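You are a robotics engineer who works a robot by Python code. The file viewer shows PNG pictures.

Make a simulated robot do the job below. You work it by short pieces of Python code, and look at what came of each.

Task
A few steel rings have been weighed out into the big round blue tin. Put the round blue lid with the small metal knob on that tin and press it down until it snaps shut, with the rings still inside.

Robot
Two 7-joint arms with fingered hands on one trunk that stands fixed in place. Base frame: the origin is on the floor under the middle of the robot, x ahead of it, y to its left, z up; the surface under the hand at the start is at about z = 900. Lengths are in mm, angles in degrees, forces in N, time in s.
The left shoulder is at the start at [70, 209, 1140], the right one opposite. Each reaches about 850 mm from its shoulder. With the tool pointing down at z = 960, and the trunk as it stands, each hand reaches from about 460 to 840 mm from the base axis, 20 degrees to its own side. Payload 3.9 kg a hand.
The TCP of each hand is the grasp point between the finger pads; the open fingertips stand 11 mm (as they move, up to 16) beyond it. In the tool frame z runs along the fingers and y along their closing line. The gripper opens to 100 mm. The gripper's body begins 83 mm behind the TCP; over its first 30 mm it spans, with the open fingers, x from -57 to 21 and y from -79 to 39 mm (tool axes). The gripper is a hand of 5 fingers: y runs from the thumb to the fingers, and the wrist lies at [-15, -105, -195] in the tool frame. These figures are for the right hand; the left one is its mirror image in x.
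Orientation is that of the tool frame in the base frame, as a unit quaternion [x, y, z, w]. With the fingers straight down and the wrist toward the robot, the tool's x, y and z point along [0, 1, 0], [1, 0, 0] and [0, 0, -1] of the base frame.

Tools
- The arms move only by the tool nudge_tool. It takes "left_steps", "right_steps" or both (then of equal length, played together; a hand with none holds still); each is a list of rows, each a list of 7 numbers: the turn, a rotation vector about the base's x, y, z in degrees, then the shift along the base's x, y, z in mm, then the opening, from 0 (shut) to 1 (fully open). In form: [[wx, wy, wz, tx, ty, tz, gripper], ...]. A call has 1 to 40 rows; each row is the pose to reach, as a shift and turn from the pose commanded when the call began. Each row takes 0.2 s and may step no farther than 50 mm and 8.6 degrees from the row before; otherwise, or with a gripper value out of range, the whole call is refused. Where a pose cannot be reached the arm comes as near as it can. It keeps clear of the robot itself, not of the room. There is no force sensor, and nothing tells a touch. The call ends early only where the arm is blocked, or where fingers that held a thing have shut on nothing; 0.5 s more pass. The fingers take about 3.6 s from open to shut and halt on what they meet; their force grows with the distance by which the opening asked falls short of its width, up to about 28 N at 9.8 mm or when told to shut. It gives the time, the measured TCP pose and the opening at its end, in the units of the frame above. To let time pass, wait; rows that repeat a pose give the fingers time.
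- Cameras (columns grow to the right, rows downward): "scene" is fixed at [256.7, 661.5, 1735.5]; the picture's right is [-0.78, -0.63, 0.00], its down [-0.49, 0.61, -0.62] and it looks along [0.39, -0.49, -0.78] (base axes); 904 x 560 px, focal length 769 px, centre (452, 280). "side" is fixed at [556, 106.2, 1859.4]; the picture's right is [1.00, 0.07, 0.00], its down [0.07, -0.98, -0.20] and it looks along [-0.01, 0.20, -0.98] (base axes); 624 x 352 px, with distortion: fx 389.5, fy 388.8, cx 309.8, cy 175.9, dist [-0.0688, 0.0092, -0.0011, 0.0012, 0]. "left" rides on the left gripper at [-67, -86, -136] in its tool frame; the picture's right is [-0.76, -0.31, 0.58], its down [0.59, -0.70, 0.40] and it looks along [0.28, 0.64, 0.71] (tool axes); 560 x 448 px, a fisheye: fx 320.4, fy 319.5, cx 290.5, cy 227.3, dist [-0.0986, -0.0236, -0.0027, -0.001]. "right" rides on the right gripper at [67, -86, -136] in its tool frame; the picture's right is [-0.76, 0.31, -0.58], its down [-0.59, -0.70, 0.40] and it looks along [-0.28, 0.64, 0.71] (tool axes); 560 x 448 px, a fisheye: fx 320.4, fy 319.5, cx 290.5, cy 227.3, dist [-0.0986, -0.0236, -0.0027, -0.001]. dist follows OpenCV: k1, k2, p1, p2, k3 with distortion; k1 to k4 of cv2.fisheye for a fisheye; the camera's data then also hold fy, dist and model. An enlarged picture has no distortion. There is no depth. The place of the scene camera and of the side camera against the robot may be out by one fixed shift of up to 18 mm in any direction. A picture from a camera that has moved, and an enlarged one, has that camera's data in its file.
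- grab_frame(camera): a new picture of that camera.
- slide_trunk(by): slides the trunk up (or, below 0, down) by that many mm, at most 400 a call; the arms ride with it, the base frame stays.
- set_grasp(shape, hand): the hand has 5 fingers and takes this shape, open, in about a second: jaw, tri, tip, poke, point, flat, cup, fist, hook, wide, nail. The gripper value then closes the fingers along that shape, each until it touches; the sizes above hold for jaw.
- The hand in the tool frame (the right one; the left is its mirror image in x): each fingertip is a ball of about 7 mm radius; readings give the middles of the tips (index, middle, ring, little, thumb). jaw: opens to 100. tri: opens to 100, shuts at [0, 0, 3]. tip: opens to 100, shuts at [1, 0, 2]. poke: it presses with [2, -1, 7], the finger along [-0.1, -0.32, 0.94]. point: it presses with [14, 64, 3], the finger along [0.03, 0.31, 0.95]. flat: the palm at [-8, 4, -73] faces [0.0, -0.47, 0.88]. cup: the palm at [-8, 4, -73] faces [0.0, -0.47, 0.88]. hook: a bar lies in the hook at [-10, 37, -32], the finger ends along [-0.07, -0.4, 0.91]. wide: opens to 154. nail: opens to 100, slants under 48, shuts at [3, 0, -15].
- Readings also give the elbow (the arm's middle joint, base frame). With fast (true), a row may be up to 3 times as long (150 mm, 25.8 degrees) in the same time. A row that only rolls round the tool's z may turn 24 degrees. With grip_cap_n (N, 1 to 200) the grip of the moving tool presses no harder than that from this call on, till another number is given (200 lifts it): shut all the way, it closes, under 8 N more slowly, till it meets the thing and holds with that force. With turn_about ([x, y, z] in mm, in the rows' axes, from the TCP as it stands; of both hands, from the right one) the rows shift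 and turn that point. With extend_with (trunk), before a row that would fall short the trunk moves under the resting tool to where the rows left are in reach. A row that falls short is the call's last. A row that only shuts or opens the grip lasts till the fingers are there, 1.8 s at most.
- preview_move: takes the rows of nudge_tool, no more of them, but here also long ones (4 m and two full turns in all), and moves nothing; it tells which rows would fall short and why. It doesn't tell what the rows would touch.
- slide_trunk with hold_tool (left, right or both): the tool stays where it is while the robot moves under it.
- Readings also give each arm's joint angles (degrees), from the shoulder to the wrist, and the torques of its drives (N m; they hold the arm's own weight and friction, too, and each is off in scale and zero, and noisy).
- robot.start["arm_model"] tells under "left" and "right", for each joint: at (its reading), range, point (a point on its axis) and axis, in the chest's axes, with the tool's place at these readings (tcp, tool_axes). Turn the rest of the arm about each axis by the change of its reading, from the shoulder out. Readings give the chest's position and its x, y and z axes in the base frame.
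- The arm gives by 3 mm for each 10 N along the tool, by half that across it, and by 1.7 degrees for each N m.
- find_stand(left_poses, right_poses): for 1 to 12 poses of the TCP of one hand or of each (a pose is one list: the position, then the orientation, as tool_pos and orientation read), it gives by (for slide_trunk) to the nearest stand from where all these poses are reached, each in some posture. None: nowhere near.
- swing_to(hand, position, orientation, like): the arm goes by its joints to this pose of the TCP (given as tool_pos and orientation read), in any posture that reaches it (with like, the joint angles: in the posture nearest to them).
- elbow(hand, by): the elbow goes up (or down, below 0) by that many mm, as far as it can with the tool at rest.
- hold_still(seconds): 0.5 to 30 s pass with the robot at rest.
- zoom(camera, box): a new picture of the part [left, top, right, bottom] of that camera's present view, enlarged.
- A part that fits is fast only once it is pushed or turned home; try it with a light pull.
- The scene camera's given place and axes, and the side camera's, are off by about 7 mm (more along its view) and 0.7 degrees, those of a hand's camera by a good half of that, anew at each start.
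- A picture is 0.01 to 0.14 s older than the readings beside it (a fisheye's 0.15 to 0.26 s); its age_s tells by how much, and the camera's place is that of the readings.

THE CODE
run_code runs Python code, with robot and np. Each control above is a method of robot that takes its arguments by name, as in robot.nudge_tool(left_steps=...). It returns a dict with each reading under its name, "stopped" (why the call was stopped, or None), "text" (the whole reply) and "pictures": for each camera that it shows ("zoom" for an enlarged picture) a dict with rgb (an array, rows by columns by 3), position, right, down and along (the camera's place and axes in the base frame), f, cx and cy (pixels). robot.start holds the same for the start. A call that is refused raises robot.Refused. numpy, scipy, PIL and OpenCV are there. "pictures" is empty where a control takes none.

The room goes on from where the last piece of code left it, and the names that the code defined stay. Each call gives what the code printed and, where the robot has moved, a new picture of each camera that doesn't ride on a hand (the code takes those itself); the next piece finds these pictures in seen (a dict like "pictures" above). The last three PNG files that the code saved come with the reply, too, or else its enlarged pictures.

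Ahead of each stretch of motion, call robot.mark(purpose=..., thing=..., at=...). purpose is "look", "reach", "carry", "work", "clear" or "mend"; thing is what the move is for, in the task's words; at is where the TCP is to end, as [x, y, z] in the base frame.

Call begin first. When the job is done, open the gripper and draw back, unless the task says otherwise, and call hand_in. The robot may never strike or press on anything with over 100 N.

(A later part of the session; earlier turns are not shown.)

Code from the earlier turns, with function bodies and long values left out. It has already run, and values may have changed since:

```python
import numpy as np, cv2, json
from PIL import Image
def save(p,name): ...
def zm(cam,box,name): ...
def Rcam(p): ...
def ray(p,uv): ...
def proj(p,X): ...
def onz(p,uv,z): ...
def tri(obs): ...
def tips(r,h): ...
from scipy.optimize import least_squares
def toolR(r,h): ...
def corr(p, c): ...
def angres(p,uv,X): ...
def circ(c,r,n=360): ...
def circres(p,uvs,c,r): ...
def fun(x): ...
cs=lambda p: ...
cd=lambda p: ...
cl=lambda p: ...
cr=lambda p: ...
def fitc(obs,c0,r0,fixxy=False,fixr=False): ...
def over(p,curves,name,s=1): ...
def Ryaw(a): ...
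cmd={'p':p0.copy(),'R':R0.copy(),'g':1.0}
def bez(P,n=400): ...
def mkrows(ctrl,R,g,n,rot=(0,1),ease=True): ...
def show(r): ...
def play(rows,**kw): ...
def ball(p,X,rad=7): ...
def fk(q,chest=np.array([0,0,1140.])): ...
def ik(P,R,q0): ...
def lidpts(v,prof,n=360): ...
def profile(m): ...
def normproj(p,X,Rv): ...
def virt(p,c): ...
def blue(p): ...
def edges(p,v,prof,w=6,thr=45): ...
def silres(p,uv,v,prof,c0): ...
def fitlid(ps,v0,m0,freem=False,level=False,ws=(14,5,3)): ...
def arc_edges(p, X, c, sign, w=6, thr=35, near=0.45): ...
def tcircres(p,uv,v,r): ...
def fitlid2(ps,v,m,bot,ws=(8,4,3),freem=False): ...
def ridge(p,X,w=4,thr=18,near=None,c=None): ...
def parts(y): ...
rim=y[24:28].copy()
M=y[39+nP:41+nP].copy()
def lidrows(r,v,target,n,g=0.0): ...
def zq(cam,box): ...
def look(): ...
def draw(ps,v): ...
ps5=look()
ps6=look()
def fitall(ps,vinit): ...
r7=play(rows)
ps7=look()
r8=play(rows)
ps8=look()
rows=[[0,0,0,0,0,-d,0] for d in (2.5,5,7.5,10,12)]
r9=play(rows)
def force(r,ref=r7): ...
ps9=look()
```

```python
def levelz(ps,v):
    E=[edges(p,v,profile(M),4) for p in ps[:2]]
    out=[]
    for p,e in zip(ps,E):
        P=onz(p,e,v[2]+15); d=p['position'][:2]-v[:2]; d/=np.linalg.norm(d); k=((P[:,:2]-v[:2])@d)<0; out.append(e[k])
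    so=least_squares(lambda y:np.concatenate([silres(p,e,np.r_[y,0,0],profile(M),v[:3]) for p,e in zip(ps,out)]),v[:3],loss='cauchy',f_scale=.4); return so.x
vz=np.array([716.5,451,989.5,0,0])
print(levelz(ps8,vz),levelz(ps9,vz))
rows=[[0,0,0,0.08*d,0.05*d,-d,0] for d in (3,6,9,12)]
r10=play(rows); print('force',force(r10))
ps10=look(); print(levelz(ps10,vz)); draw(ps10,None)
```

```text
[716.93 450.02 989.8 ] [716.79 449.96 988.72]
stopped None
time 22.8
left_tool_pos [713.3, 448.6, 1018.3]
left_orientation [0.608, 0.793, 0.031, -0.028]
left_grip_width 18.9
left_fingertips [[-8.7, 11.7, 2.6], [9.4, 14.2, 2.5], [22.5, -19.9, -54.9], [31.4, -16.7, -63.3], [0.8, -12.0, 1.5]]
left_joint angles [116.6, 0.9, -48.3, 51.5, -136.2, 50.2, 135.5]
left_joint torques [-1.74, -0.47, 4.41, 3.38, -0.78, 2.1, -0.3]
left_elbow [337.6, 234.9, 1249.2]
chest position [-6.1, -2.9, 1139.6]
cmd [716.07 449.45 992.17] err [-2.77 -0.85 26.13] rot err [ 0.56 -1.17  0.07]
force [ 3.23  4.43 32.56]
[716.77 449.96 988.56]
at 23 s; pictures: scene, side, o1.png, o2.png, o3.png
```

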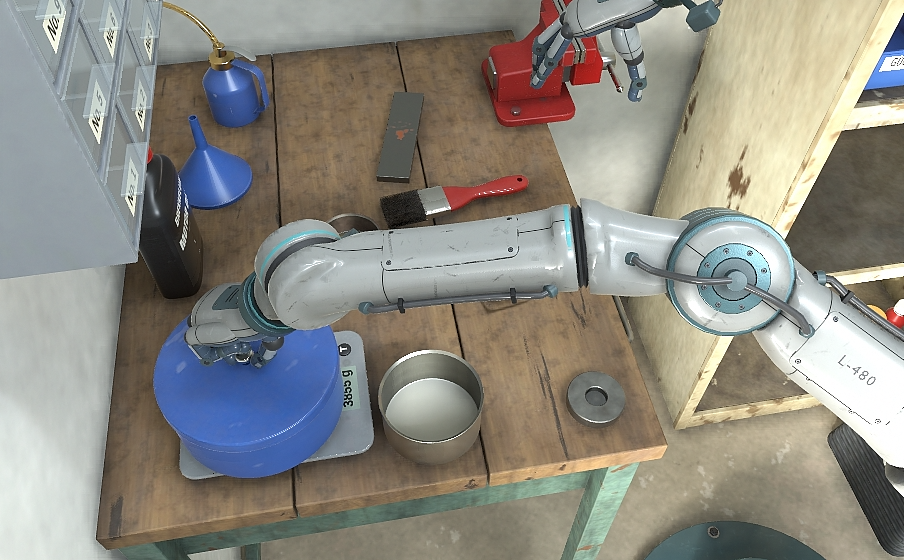

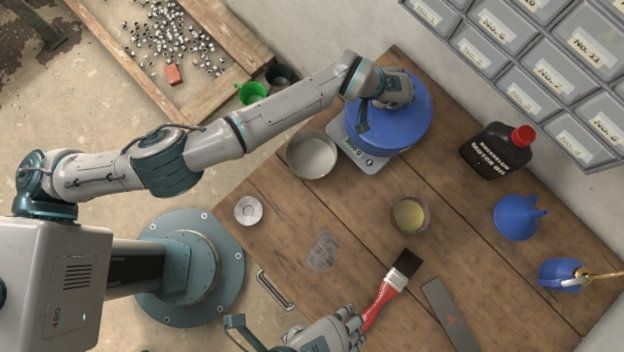

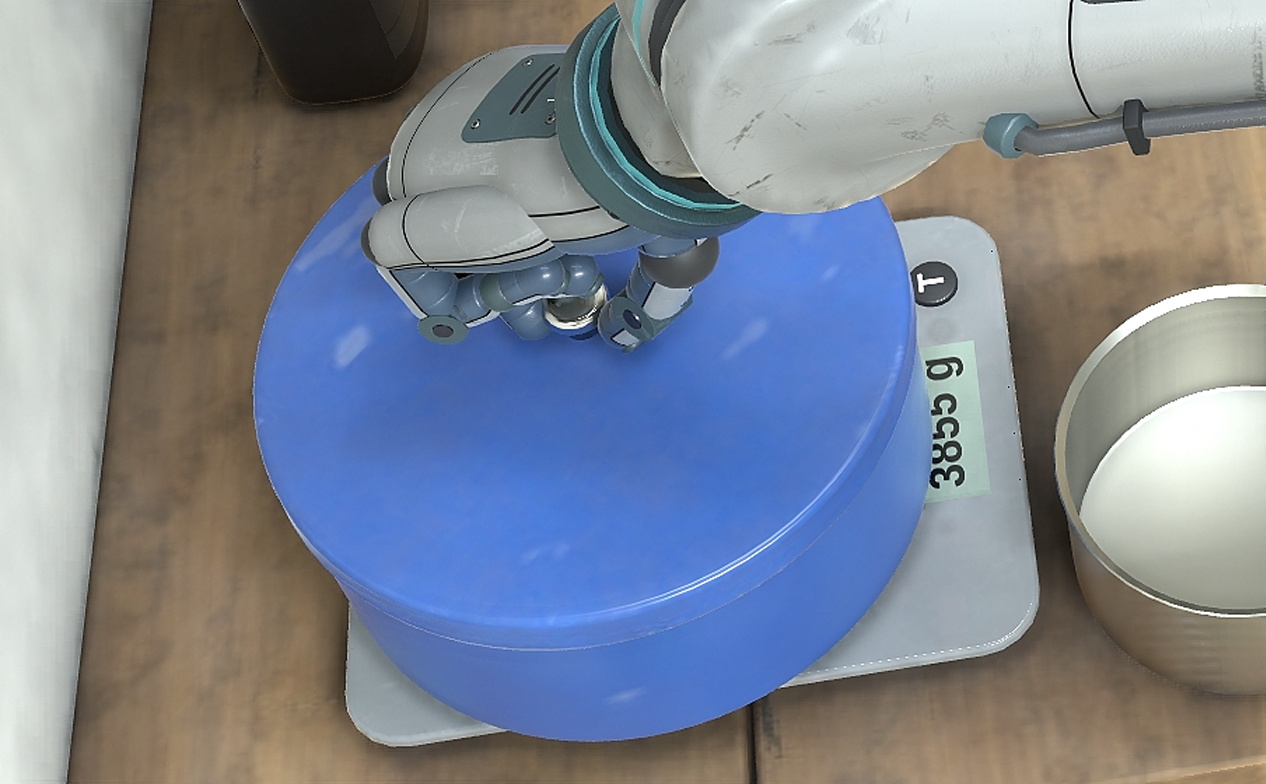

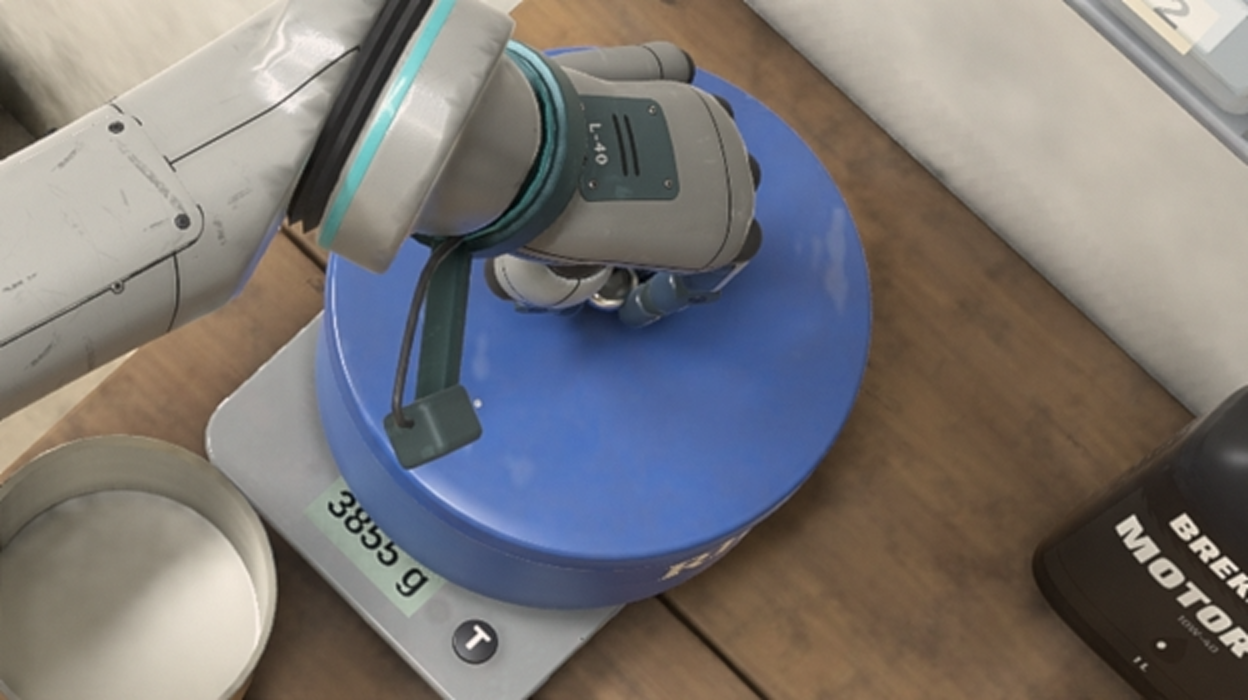

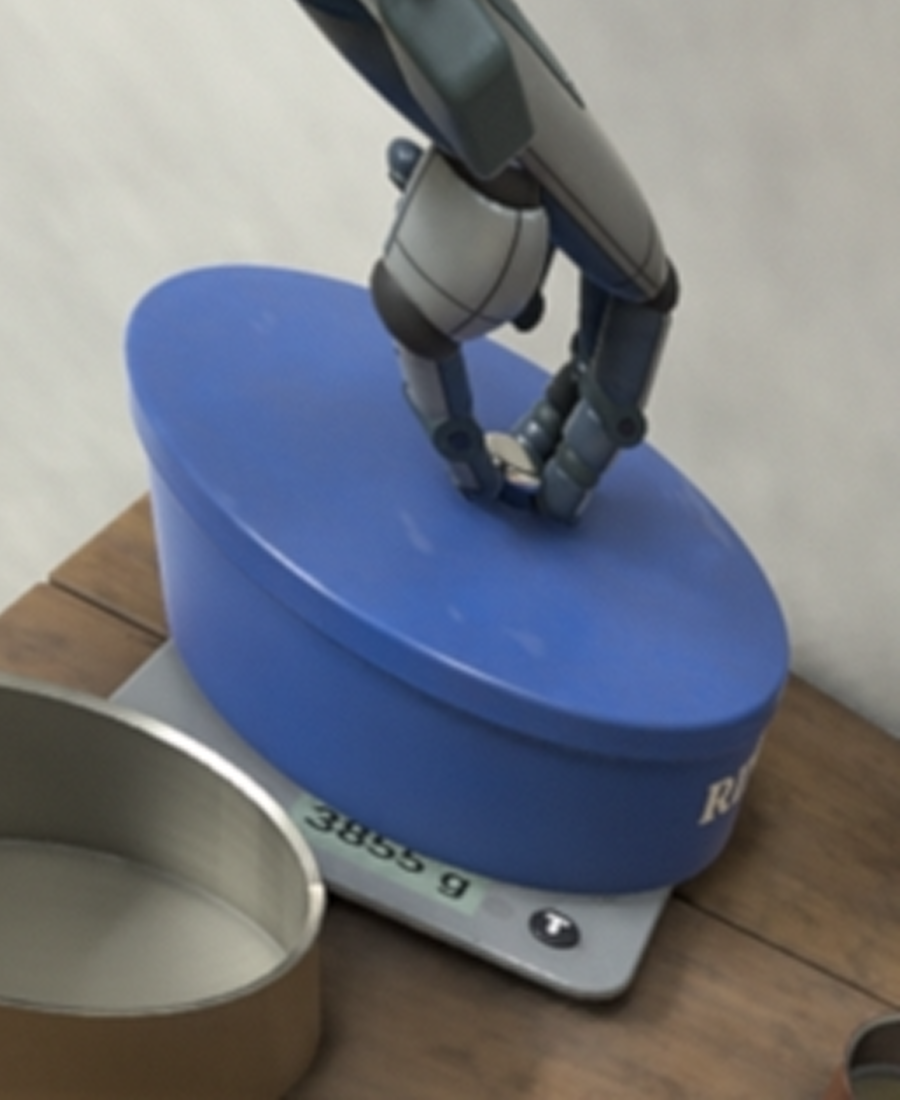

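```python
robot.mark(purpose='work',thing='round blue lid (light pull to check that it holds)',at=[714.5,448.7,1019.5])
D=1020.6-cmd['p'][2]
rows=[[0,0,0,-0.9*e,-0.6*e,float(D*e),0] for e in (0.2,0.5,0.78,0.93,1.0)]
r11=play(rows); print('force',force(r11))
ps11=look(); print(levelz(ps11,vz)); draw(ps11,None)
```

```text
stopped None
time 24.2
left_tool_pos [714.2, 448.2, 1022.1]
left_orientation [0.608, 0.793, 0.02, -0.033]
left_grip_width 17.2
left_fingertips [[-9.4, 13.3, 2.3], [9.6, 14.1, 4.1], [22.5, -19.9, -54.9], [31.4, -16.7, -63.3], [0.2, -12.7, 1.6]]
left_joint angles [117.9, 1.2, -47.7, 51.4, -139.1, 52.1, 136.2]
left_joint torques [19.07, -2.28, -4.41, -8.3, 0.04, -0.49, 0.06]
left_elbow [334.3, 235.3, 1254.7]
chest position [0.4, 0.3, 1139.8]
cmd [ 715.17  448.85 1020.6 ] err [-0.97 -0.65  1.5 ] rot err [-0.09  0.05  0.12]
force [-1.53 -0.82  0.67]
[716.76 449.91 991.8 ]
at 24 s; pictures: scene, side, o1.png, o2.png, o3.png
```

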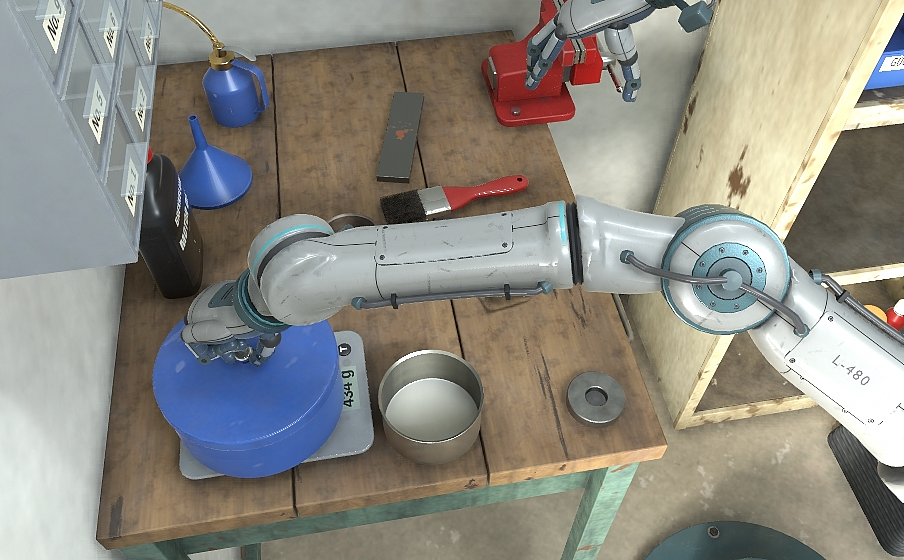

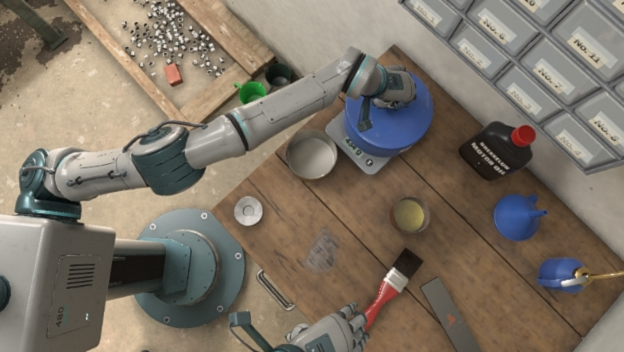

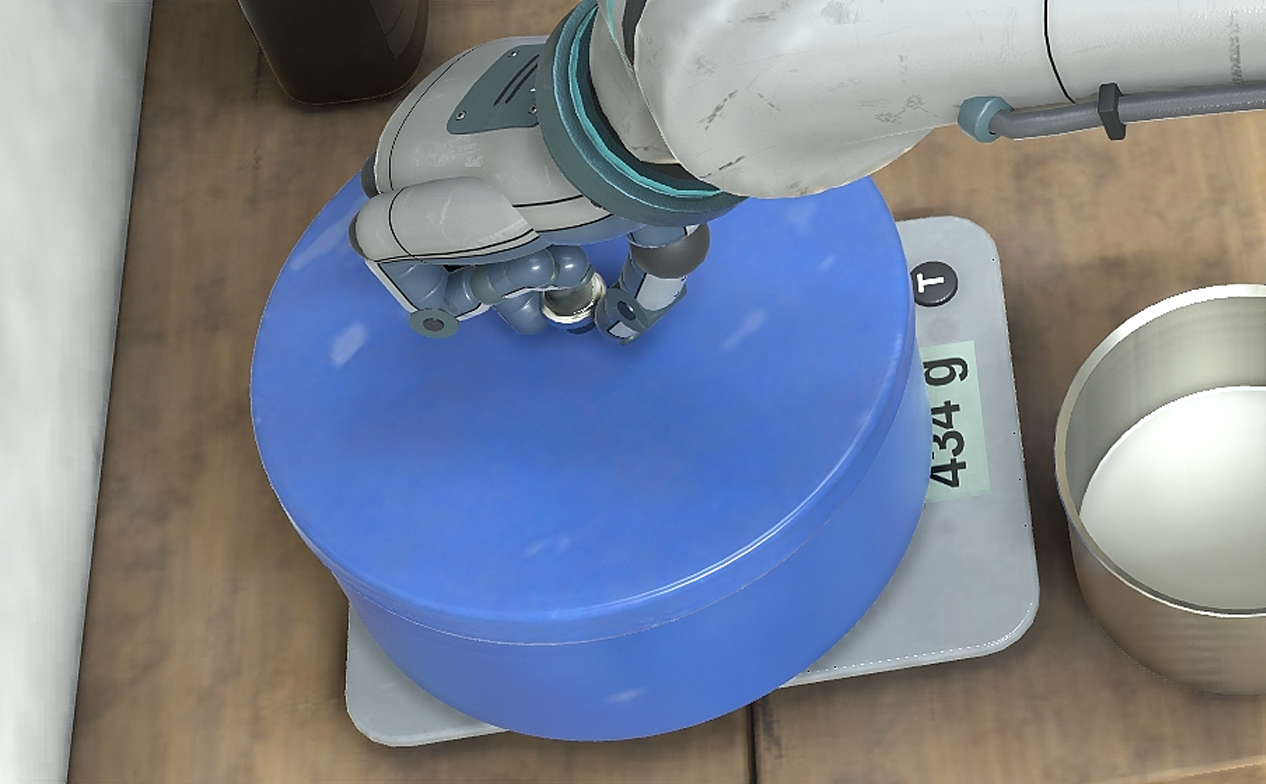

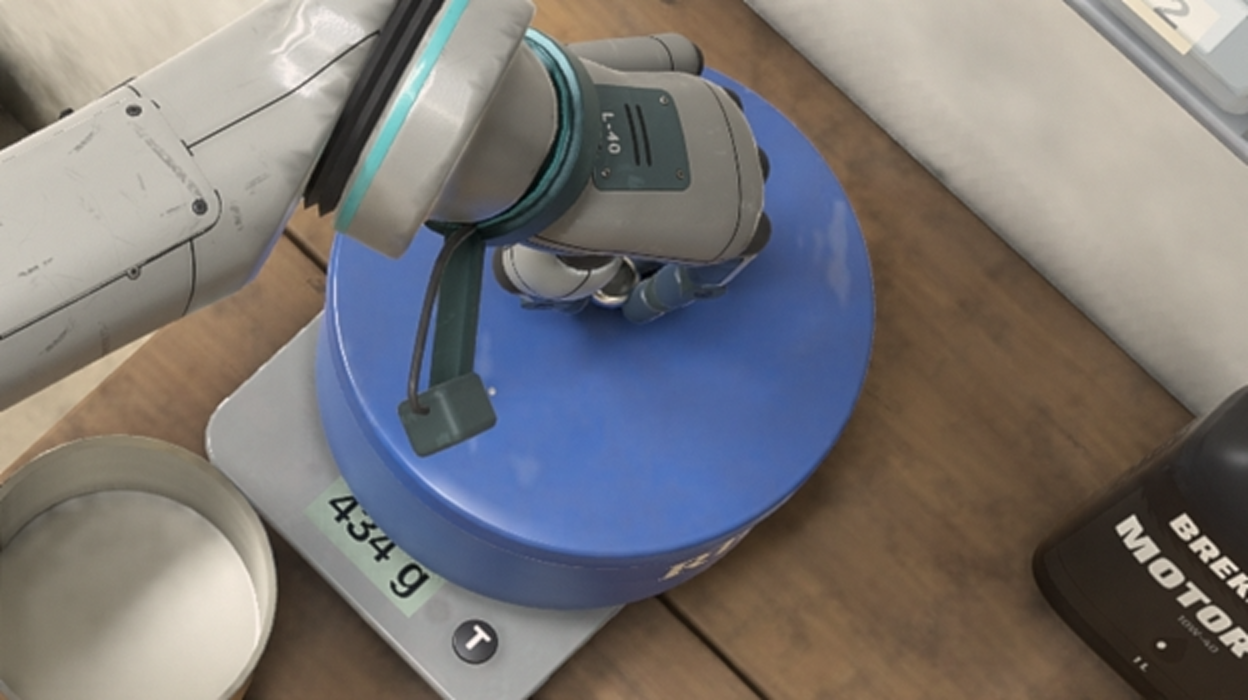

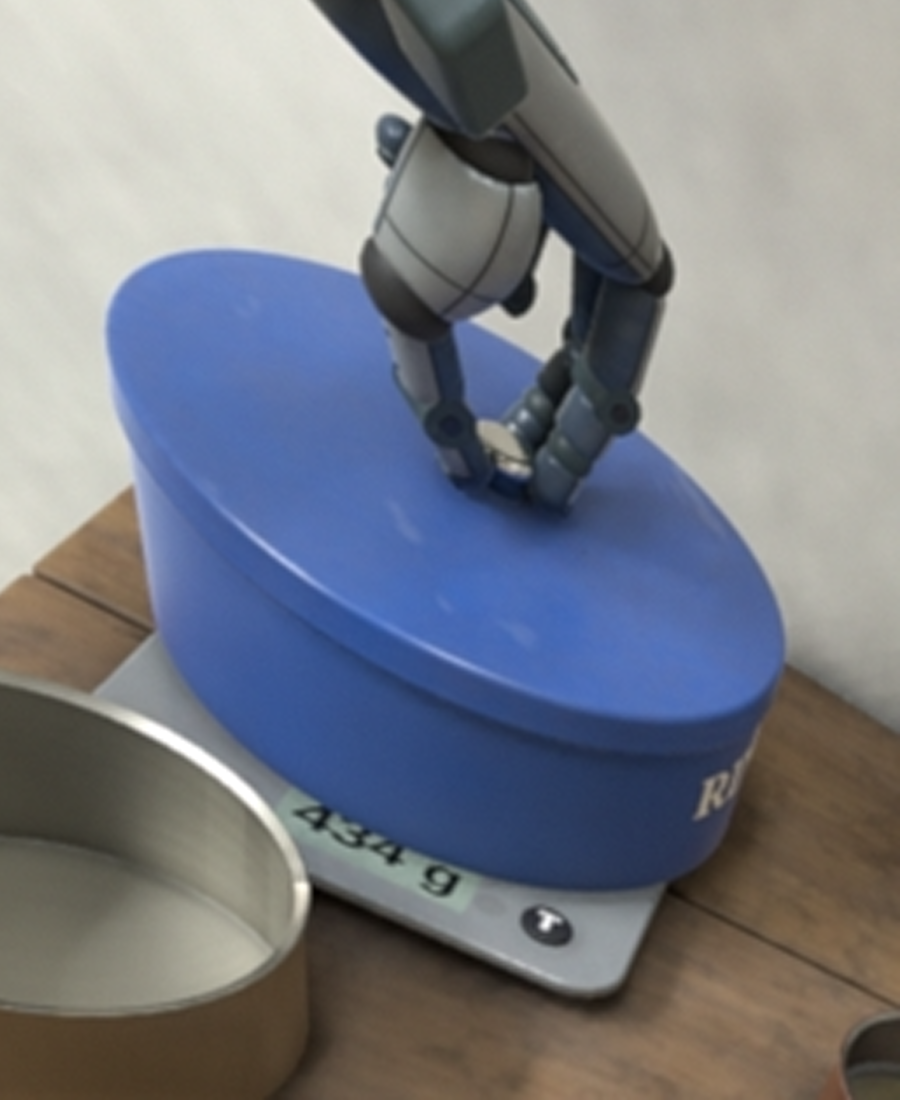

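```python
def tinpos(ps):
    prof=[(97.9,0),(97.9,70)]; v=np.array([717,451,920.,0,0]); out=[]
    for p in ps[:2]:
        e=edges(p,v,prof,5); P=onz(p,e,920); d=p['position'][:2]-v[:2]; d/=np.linalg.norm(d); out.append(e[((P[:,:2]-v[:2])@d)>15])
    so=least_squares(lambda y:np.concatenate([silres(p,e,np.r_[y,0,0],prof,v[:3]) for p,e in zip(ps,out)]),v[:3],loss='cauchy',f_scale=.4); return so.x
for n,q in (('5',ps5),('6',ps6),('7',ps7),('8',ps8),('9',ps9),('10',ps10),('11',ps11)):
    print(n,'tin',tinpos(q),'lid',levelz(q,vz) if int(n)>7 else '')
v11=fitall(ps11,[717,450,992,0,0])
a=zq('scene',[290,330,390,430]); save(a,'o1.png')
Image.fromarray(np.hstack([cv2.resize(q[0]['rgb'][330:540,180:400],None,fx=2,fy=2,interpolation=cv2.INTER_CUBIC) for q in (ps8,ps10,ps11)])).save('o2.png')
```

```text
5 tin [717.48 451.15 920.06] lid 
6 tin [717.59 451.05 919.77] lid 
7 tin [717.55 451.08 919.91] lid 
8 tin [717.14 450.4  920.02] lid [716.93 450.02 989.8 ]
9 tin [716.72 449.92 920.25] lid [716.79 449.96 988.72]
10 tin [716.76 449.85 920.14] lid [716.77 449.96 988.56]
11 tin [716.71 449.83 920.45] lid [716.76 449.91 991.8 ]
pose [716.73 451.6  992.56  -0.27   0.37] m [99.86 16.46] n [63] med [0.0] mad [0.07]
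pose [716.44 450.3  992.41   0.43   0.43] m [99.86 16.46] n [42, 63, 62] med [-0.09, 0.07, 0.01] mad [0.2, 0.46, 0.4]
at 24 s; pictures: o1.png, o2.png
```

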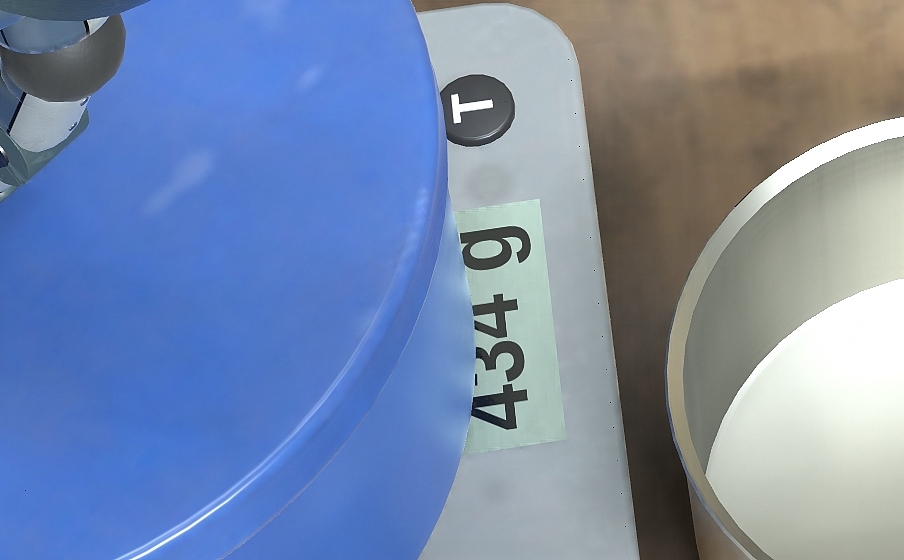

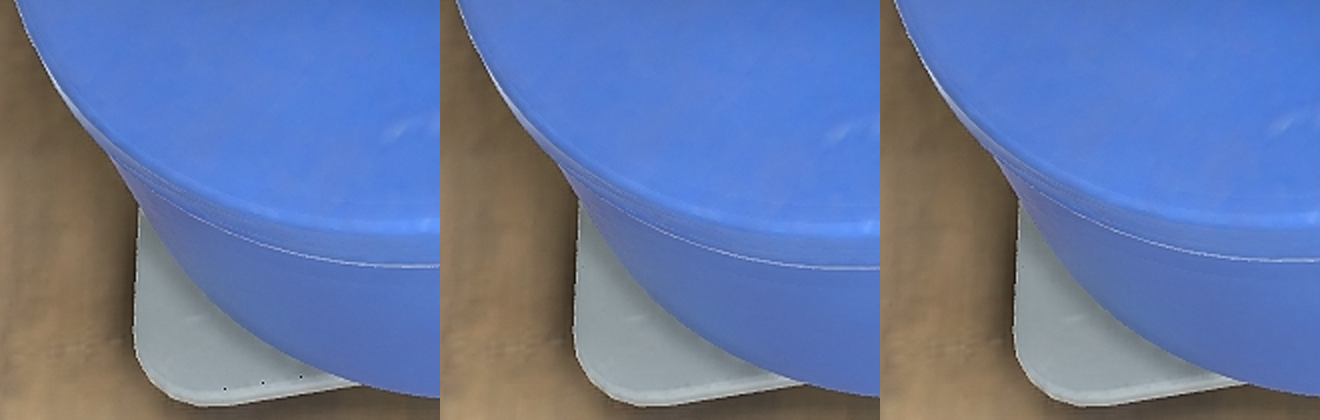

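```python
robot.mark(purpose='mend',thing='round blue lid (lift clear to press it home again)',at=[714.3,448.5,1049.0])
rows=[[0,0,0,0,0,d,0] for d in (3,8,15,22,27,29)]
r12=play(rows)
ps12=look(); v12=fitall(ps12,[716.7,450,1020,0,0]); print('tin',tinpos(ps12))
v12b,_=fitlid2(ps12,v12,M,ps12[:3],ws=(4,3)); v12c,_=fitlid2(ps12[:2],v12,M,ps12[:2],ws=(4,3))
draw(ps12,v12b)
```

```text
stopped None
time 25.8
left_tool_pos [714.3, 449.1, 1048.2]
left_orientation [0.608, 0.793, 0.02, -0.032]
left_grip_width 17.2
left_fingertips [[-9.4, 13.3, 2.3], [9.6, 14.1, 4.1], [22.5, -19.9, -54.9], [31.4, -16.7, -63.3], [0.2, -12.7, 1.6]]
left_joint angles [118.8, 1.2, -50.0, 48.6, -140.8, 56.6, 136.8]
left_joint torques [19.21, -2.26, -4.31, -8.04, 0.07, -0.63, -0.06]
left_elbow [331.5, 238.7, 1260.6]
chest position [0.9, 0.3, 1139.9]
cmd [ 715.17  448.85 1049.6 ] err [-0.87  0.25 -1.4 ] rot err [-0.16 -0.04  0.12]
pose [ 717.67  450.52 1020.35   -0.13    0.47] m [99.86 16.46] n [67] med [0.01] mad [0.05]
pose [ 716.96  449.7  1020.38    0.18    0.13] m [99.86 16.46] n [43, 61, 66] med [-0.02, 0.23, -0.02] mad [0.22, 0.58, 0.18]
tin [716.92 449.7  919.95]
pose [ 717.3   449.34 1020.21    0.36    0.45] m [99.86 16.46] n [42, 57, 90, 66, 61, 32, 40] med [0.12, 0.02, -0.73, 0.11, -0.22, -0.0, 0.34] mad [0.16, 0.33, 0.84, 0.31, 0.22, 0.17, 0.63]
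pose [ 717.26  449.12 1020.79   -0.05    0.48] m [99.86 16.46] n [43, 59, 60, 33] med [0.01, 0.13, -0.02, 0.18] mad [0.1, 0.29, 0.06, 0.49]
at 26 s; pictures: scene, side, o1.png, o2.png, o3.png
```

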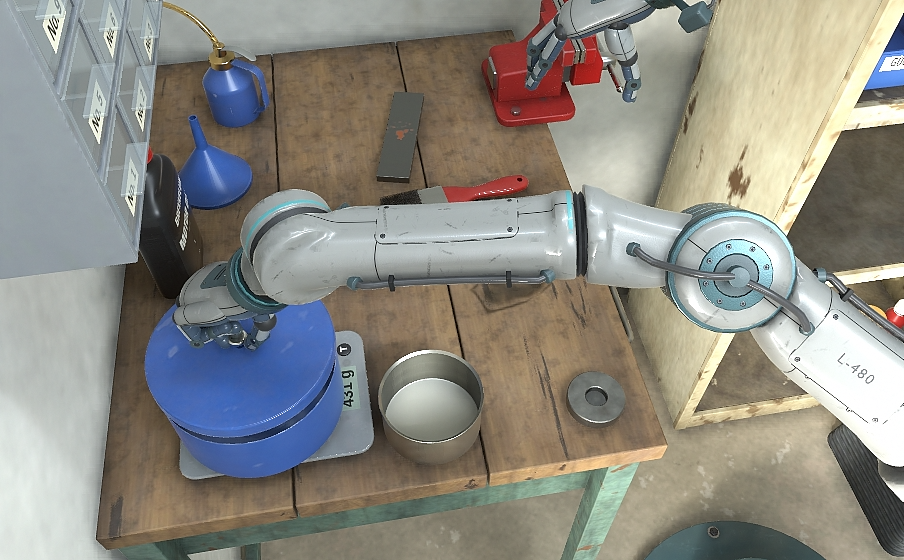

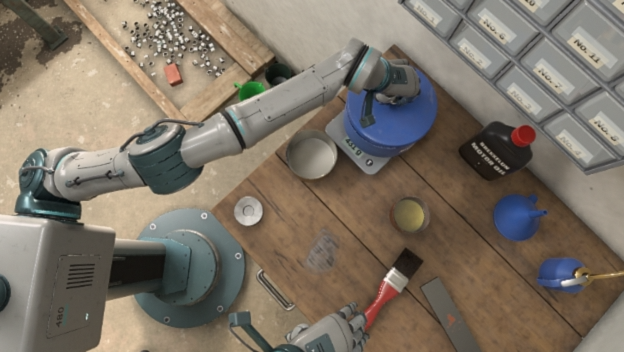

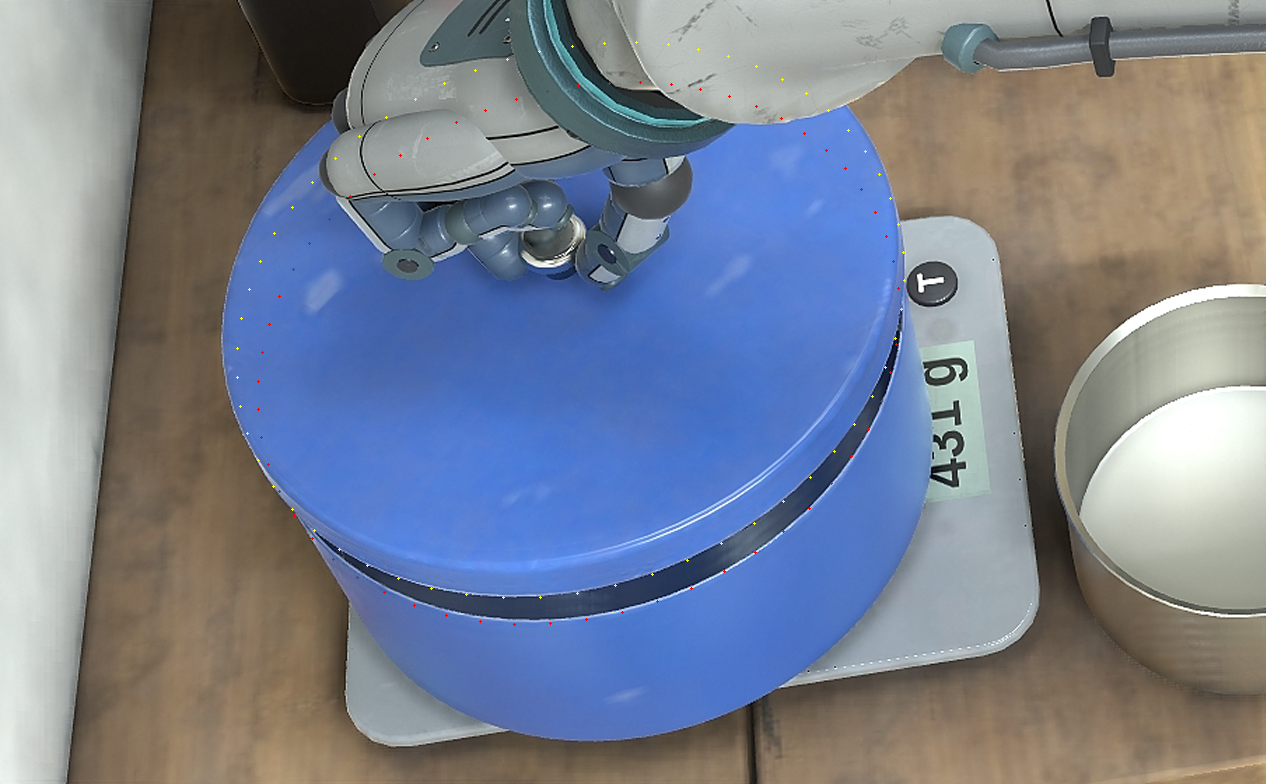

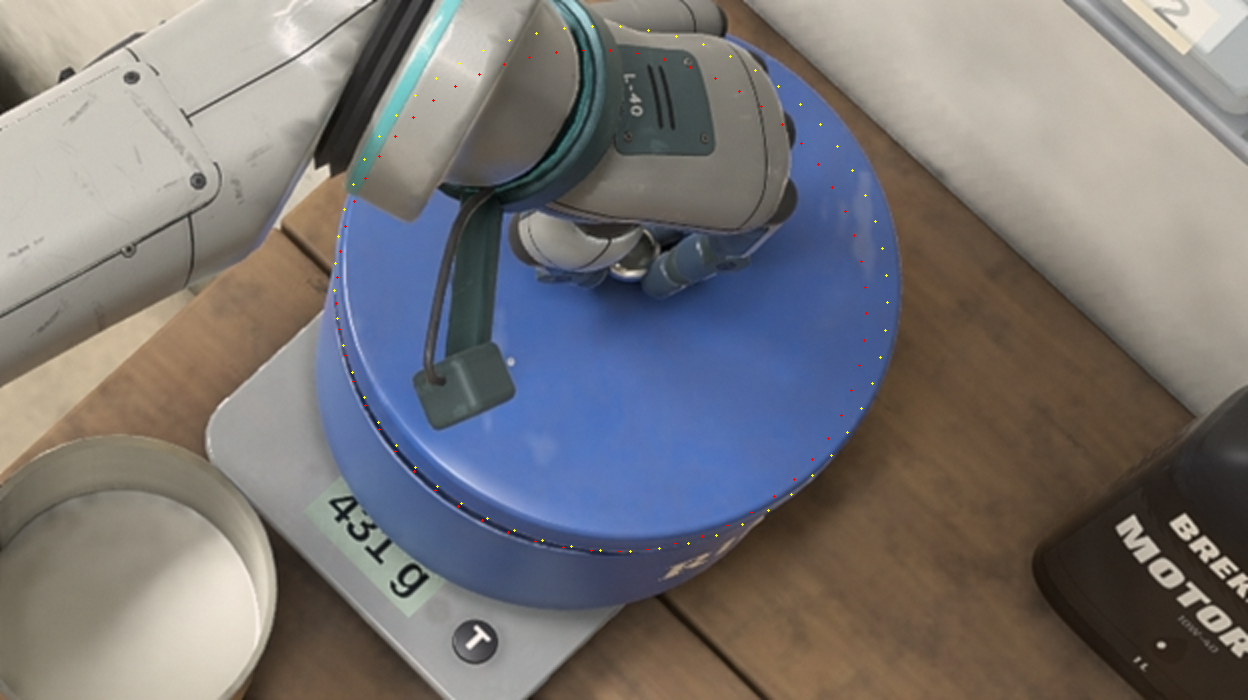

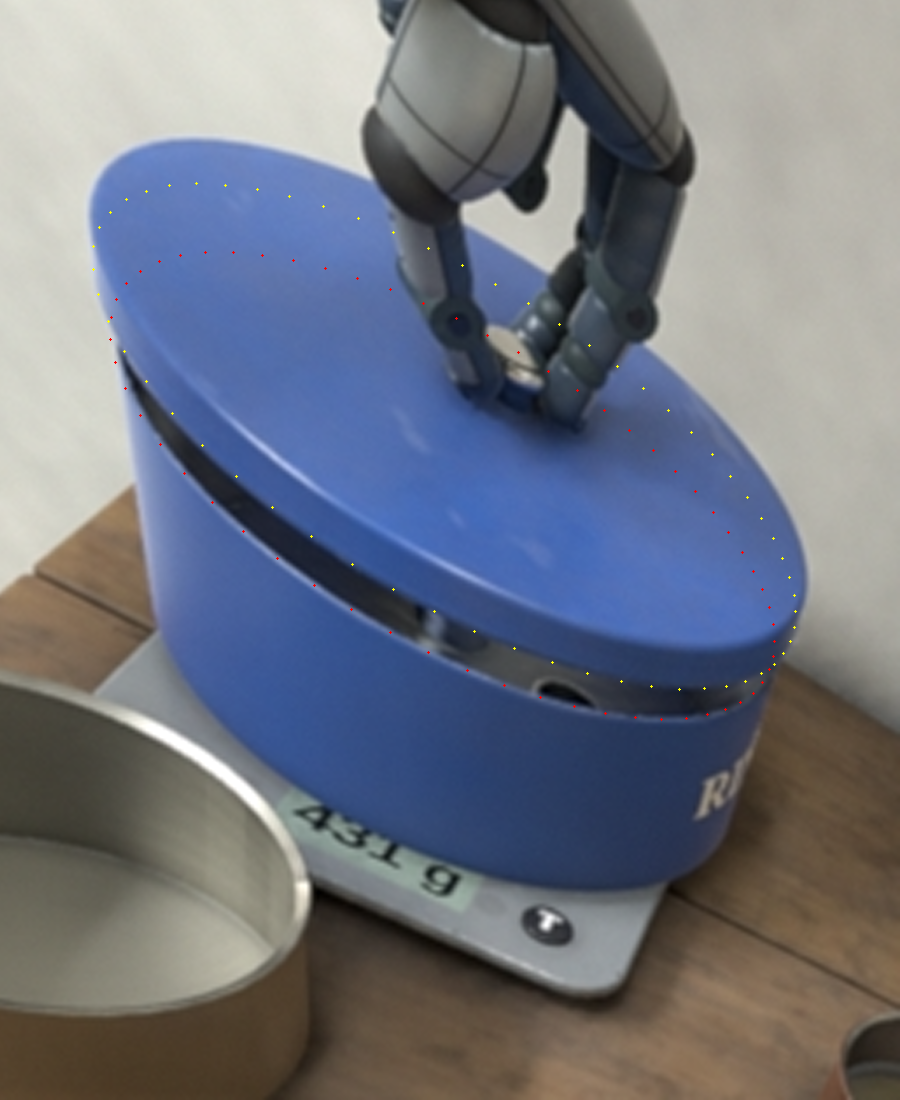

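```python
robot.mark(purpose='work',thing='round blue lid on the big round blue tin (press home)',at=[714.0,449.0,1018.0])
D=1016.2-cmd['p'][2]
rows=[[0,0,0,-0.4*min(1,3*e),0.4*min(1,3*e),float(D*e),0] for e in (0.12,0.3,0.45,0.58,0.72,0.87,1.0)]
r13=play(rows); print('force',force(r13))
ps13=look(); print('lid',levelz(ps13,vz),'tin',tinpos(ps13)); over(ps13[0],[],'o1.png')
```

```text
stopped None
time 27.4
left_tool_pos [712.6, 448.3, 1019.7]
left_orientation [0.609, 0.792, 0.023, -0.031]
left_grip_width 17.2
left_fingertips [[-9.4, 13.3, 2.3], [9.6, 14.1, 4.1], [22.5, -19.9, -54.9], [31.4, -16.7, -63.3], [0.2, -12.7, 1.6]]
left_joint angles [117.5, 0.7, -48.4, 52.0, -137.2, 51.7, 135.4]
left_joint torques [16.39, -2.64, -3.34, -5.78, -0.09, -0.2, -0.09]
left_elbow [335.3, 235.4, 1254.4]
chest position [0.1, -0.2, 1140.0]
cmd [ 714.77  449.25 1016.2 ] err [-2.17 -0.95  3.5 ] rot err [ 0.04 -0.33 -0.06]
force [2.55 1.46 4.2 ]
lid [716.38 450.08 989.72] tin [716.67 449.84 920.33]
at 27 s; pictures: scene, side, o1.png
```

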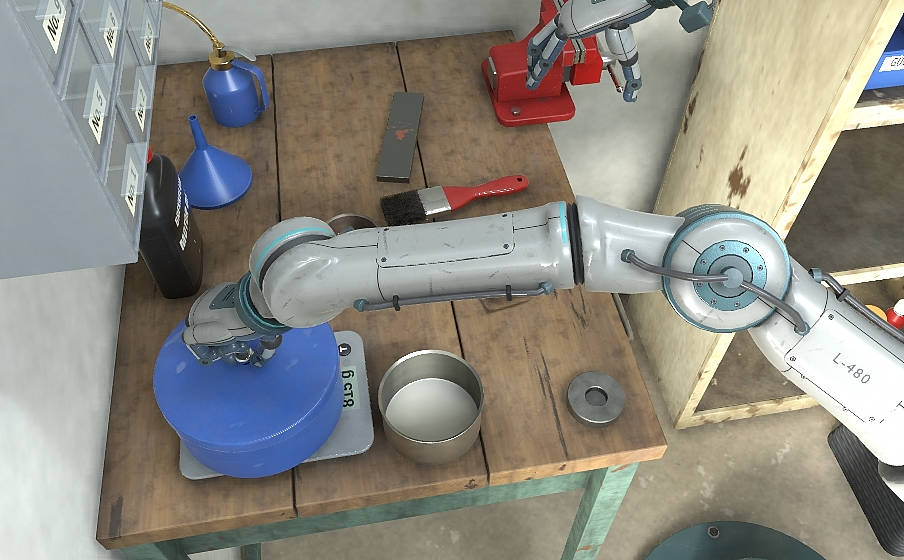

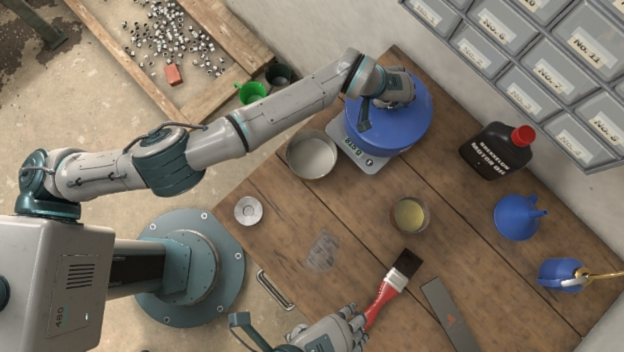

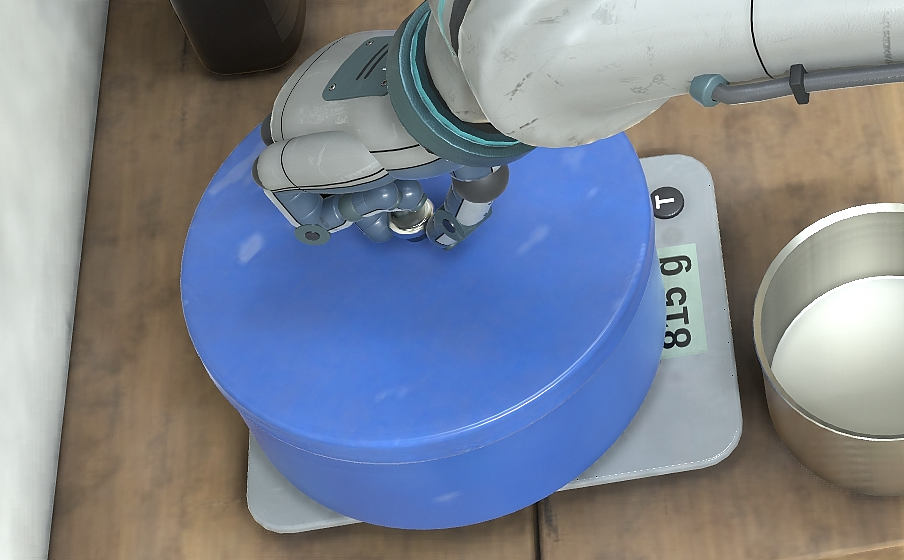

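```python
rows=[[0,0,0,0.07*d,0.05*d,-d,0] for d in (4,9,14,19,24,28,31,33)]
r14=play(rows); print('force',force(r14)); print(r14['text'][:300])
ps14=look(); print('lid',levelz(ps14,vz),'tin',tinpos(ps14)); over(ps14[0],[],'o1.png'); over(ps14[1],[],'o2.png',1.5)
```

```text
stopped None
time 29.2
left_tool_pos [712.6, 448.7, 1016.9]
left_orientation [0.609, 0.792, 0.036, -0.024]
left_grip_width 19.9
left_fingertips [[-9.1, 11.6, 3.0], [9.3, 14.2, 2.6], [22.5, -19.9, -54.9], [31.4, -16.7, -63.3], [-0.6, -13.5, 0.0]]
left_joint angles [116.1, 1.4, -48.3, 51.0, -135.2, 49.8, 135.0]
left_joint torques [-8.93, 0.74, 5.94, 6.25, -1.41, 2.41, -0.35]
left_elbow [336.4, 238.3, 1248.4]
chest position [-8.0, -4.4, 1139.5]
cmd [717.08 450.9  983.2 ] err [-4.48 -2.2  33.7 ] rot err [ 0.74 -1.88 -0.12]
force [-0.1   2.61 43.87]
time: 29.2
left_tool_pos: [712.6, 448.7, 1016.9]
left_orientation: [0.609, 0.792, 0.036, -0.024]
left_grip_width: 19.9
left_shape: tri
left_fingertips: [[-9.1, 11.6, 3.0], [9.3, 14.2, 2.6], [22.5, -19.9, -54.9], [31.4, -16.7, -63.3], [-0.6, -13.5, 0.0]]
left_joint angles: [116.1, 1.4, -48.3, 51.0, -
lid [716.88 449.94 988.28] tin [716.72 449.75 920.2 ]
at 29 s; pictures: scene, side, o1.png, o2.png
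```

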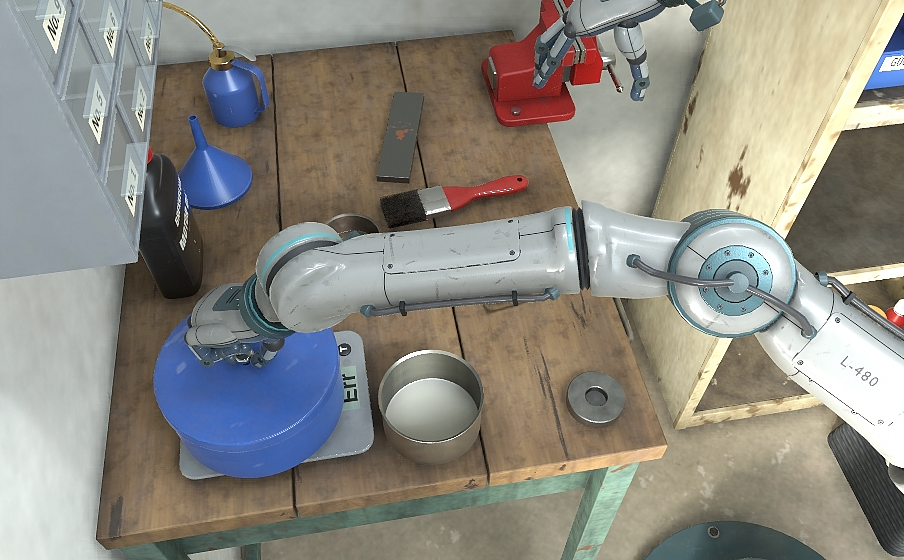

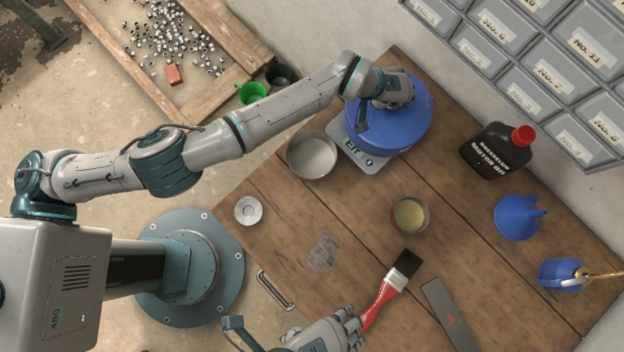

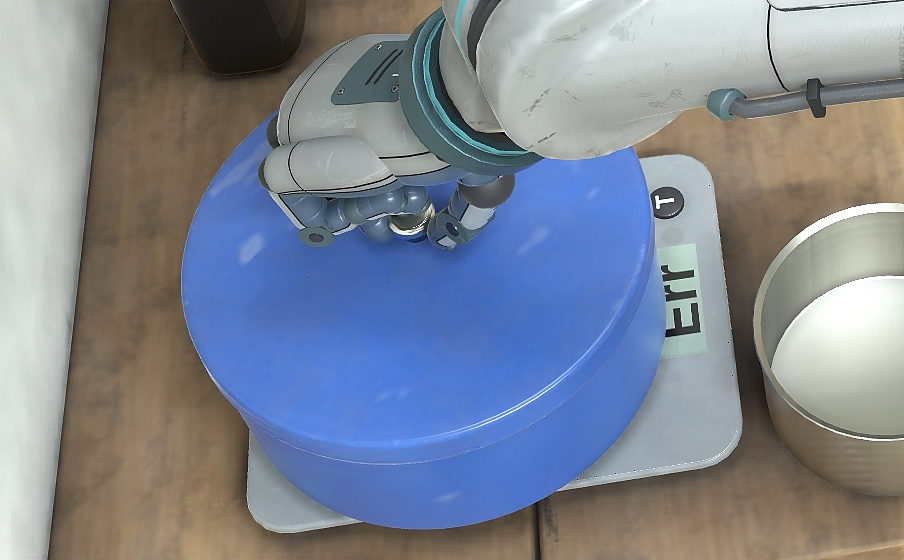

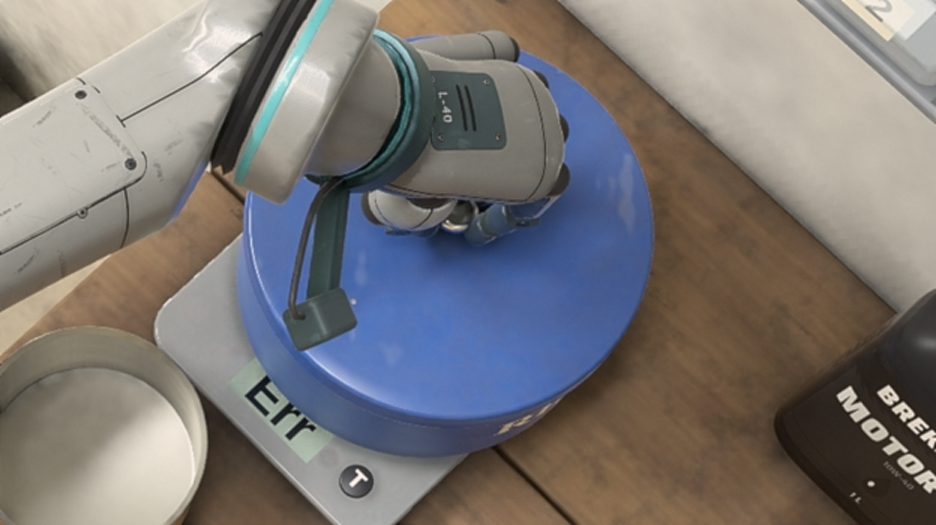

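```python
robot.mark(purpose='work',thing='round blue lid (light pull to check that it holds)',at=[714.2,448.7,1019.5])
d=np.array([715.1,449.0,1020.3])-cmd['p']
rows=[[0,0,0,*map(float,d*e),0] for e in (0.2,0.48,0.72,0.86,0.95,1.0)]
r15=play(rows); print('force',force(r15))
ps15=look(); print('lid',levelz(ps15,vz),'tin',tinpos(ps15)); over(ps15[0],[],'o1.png'); over(ps15[1],[],'o2.png',1.5)
```

```text
stopped None
time 30.8
left_tool_pos [714.6, 449.7, 1020.3]
left_orientation [0.609, 0.792, 0.022, -0.032]
left_grip_width 17.2
left_fingertips [[-8.5, 13.1, 2.7], [9.3, 14.2, 2.6], [22.5, -19.9, -54.9], [31.4, -16.7, -63.3], [-0.3, -12.9, 1.4]]
left_joint angles [117.4, 1.0, -48.2, 51.3, -138.2, 52.2, 135.8]
left_joint torques [19.02, -3.1, -4.65, -8.16, -0.06, -0.41, 0.03]
left_elbow [337.1, 238.9, 1256.8]
chest position [1.0, -0.1, 1140.6]
cmd [ 715.1  449.  1020.3] err [-0.5  0.7  0. ] rot err [ 0.02 -0.17 -0.05]
force [-0.28  0.27  0.23]
lid [717.09 450.11 990.74] tin [717.15 449.95 920.14]
at 31 s; pictures: scene, side, o1.png, o2.png
```

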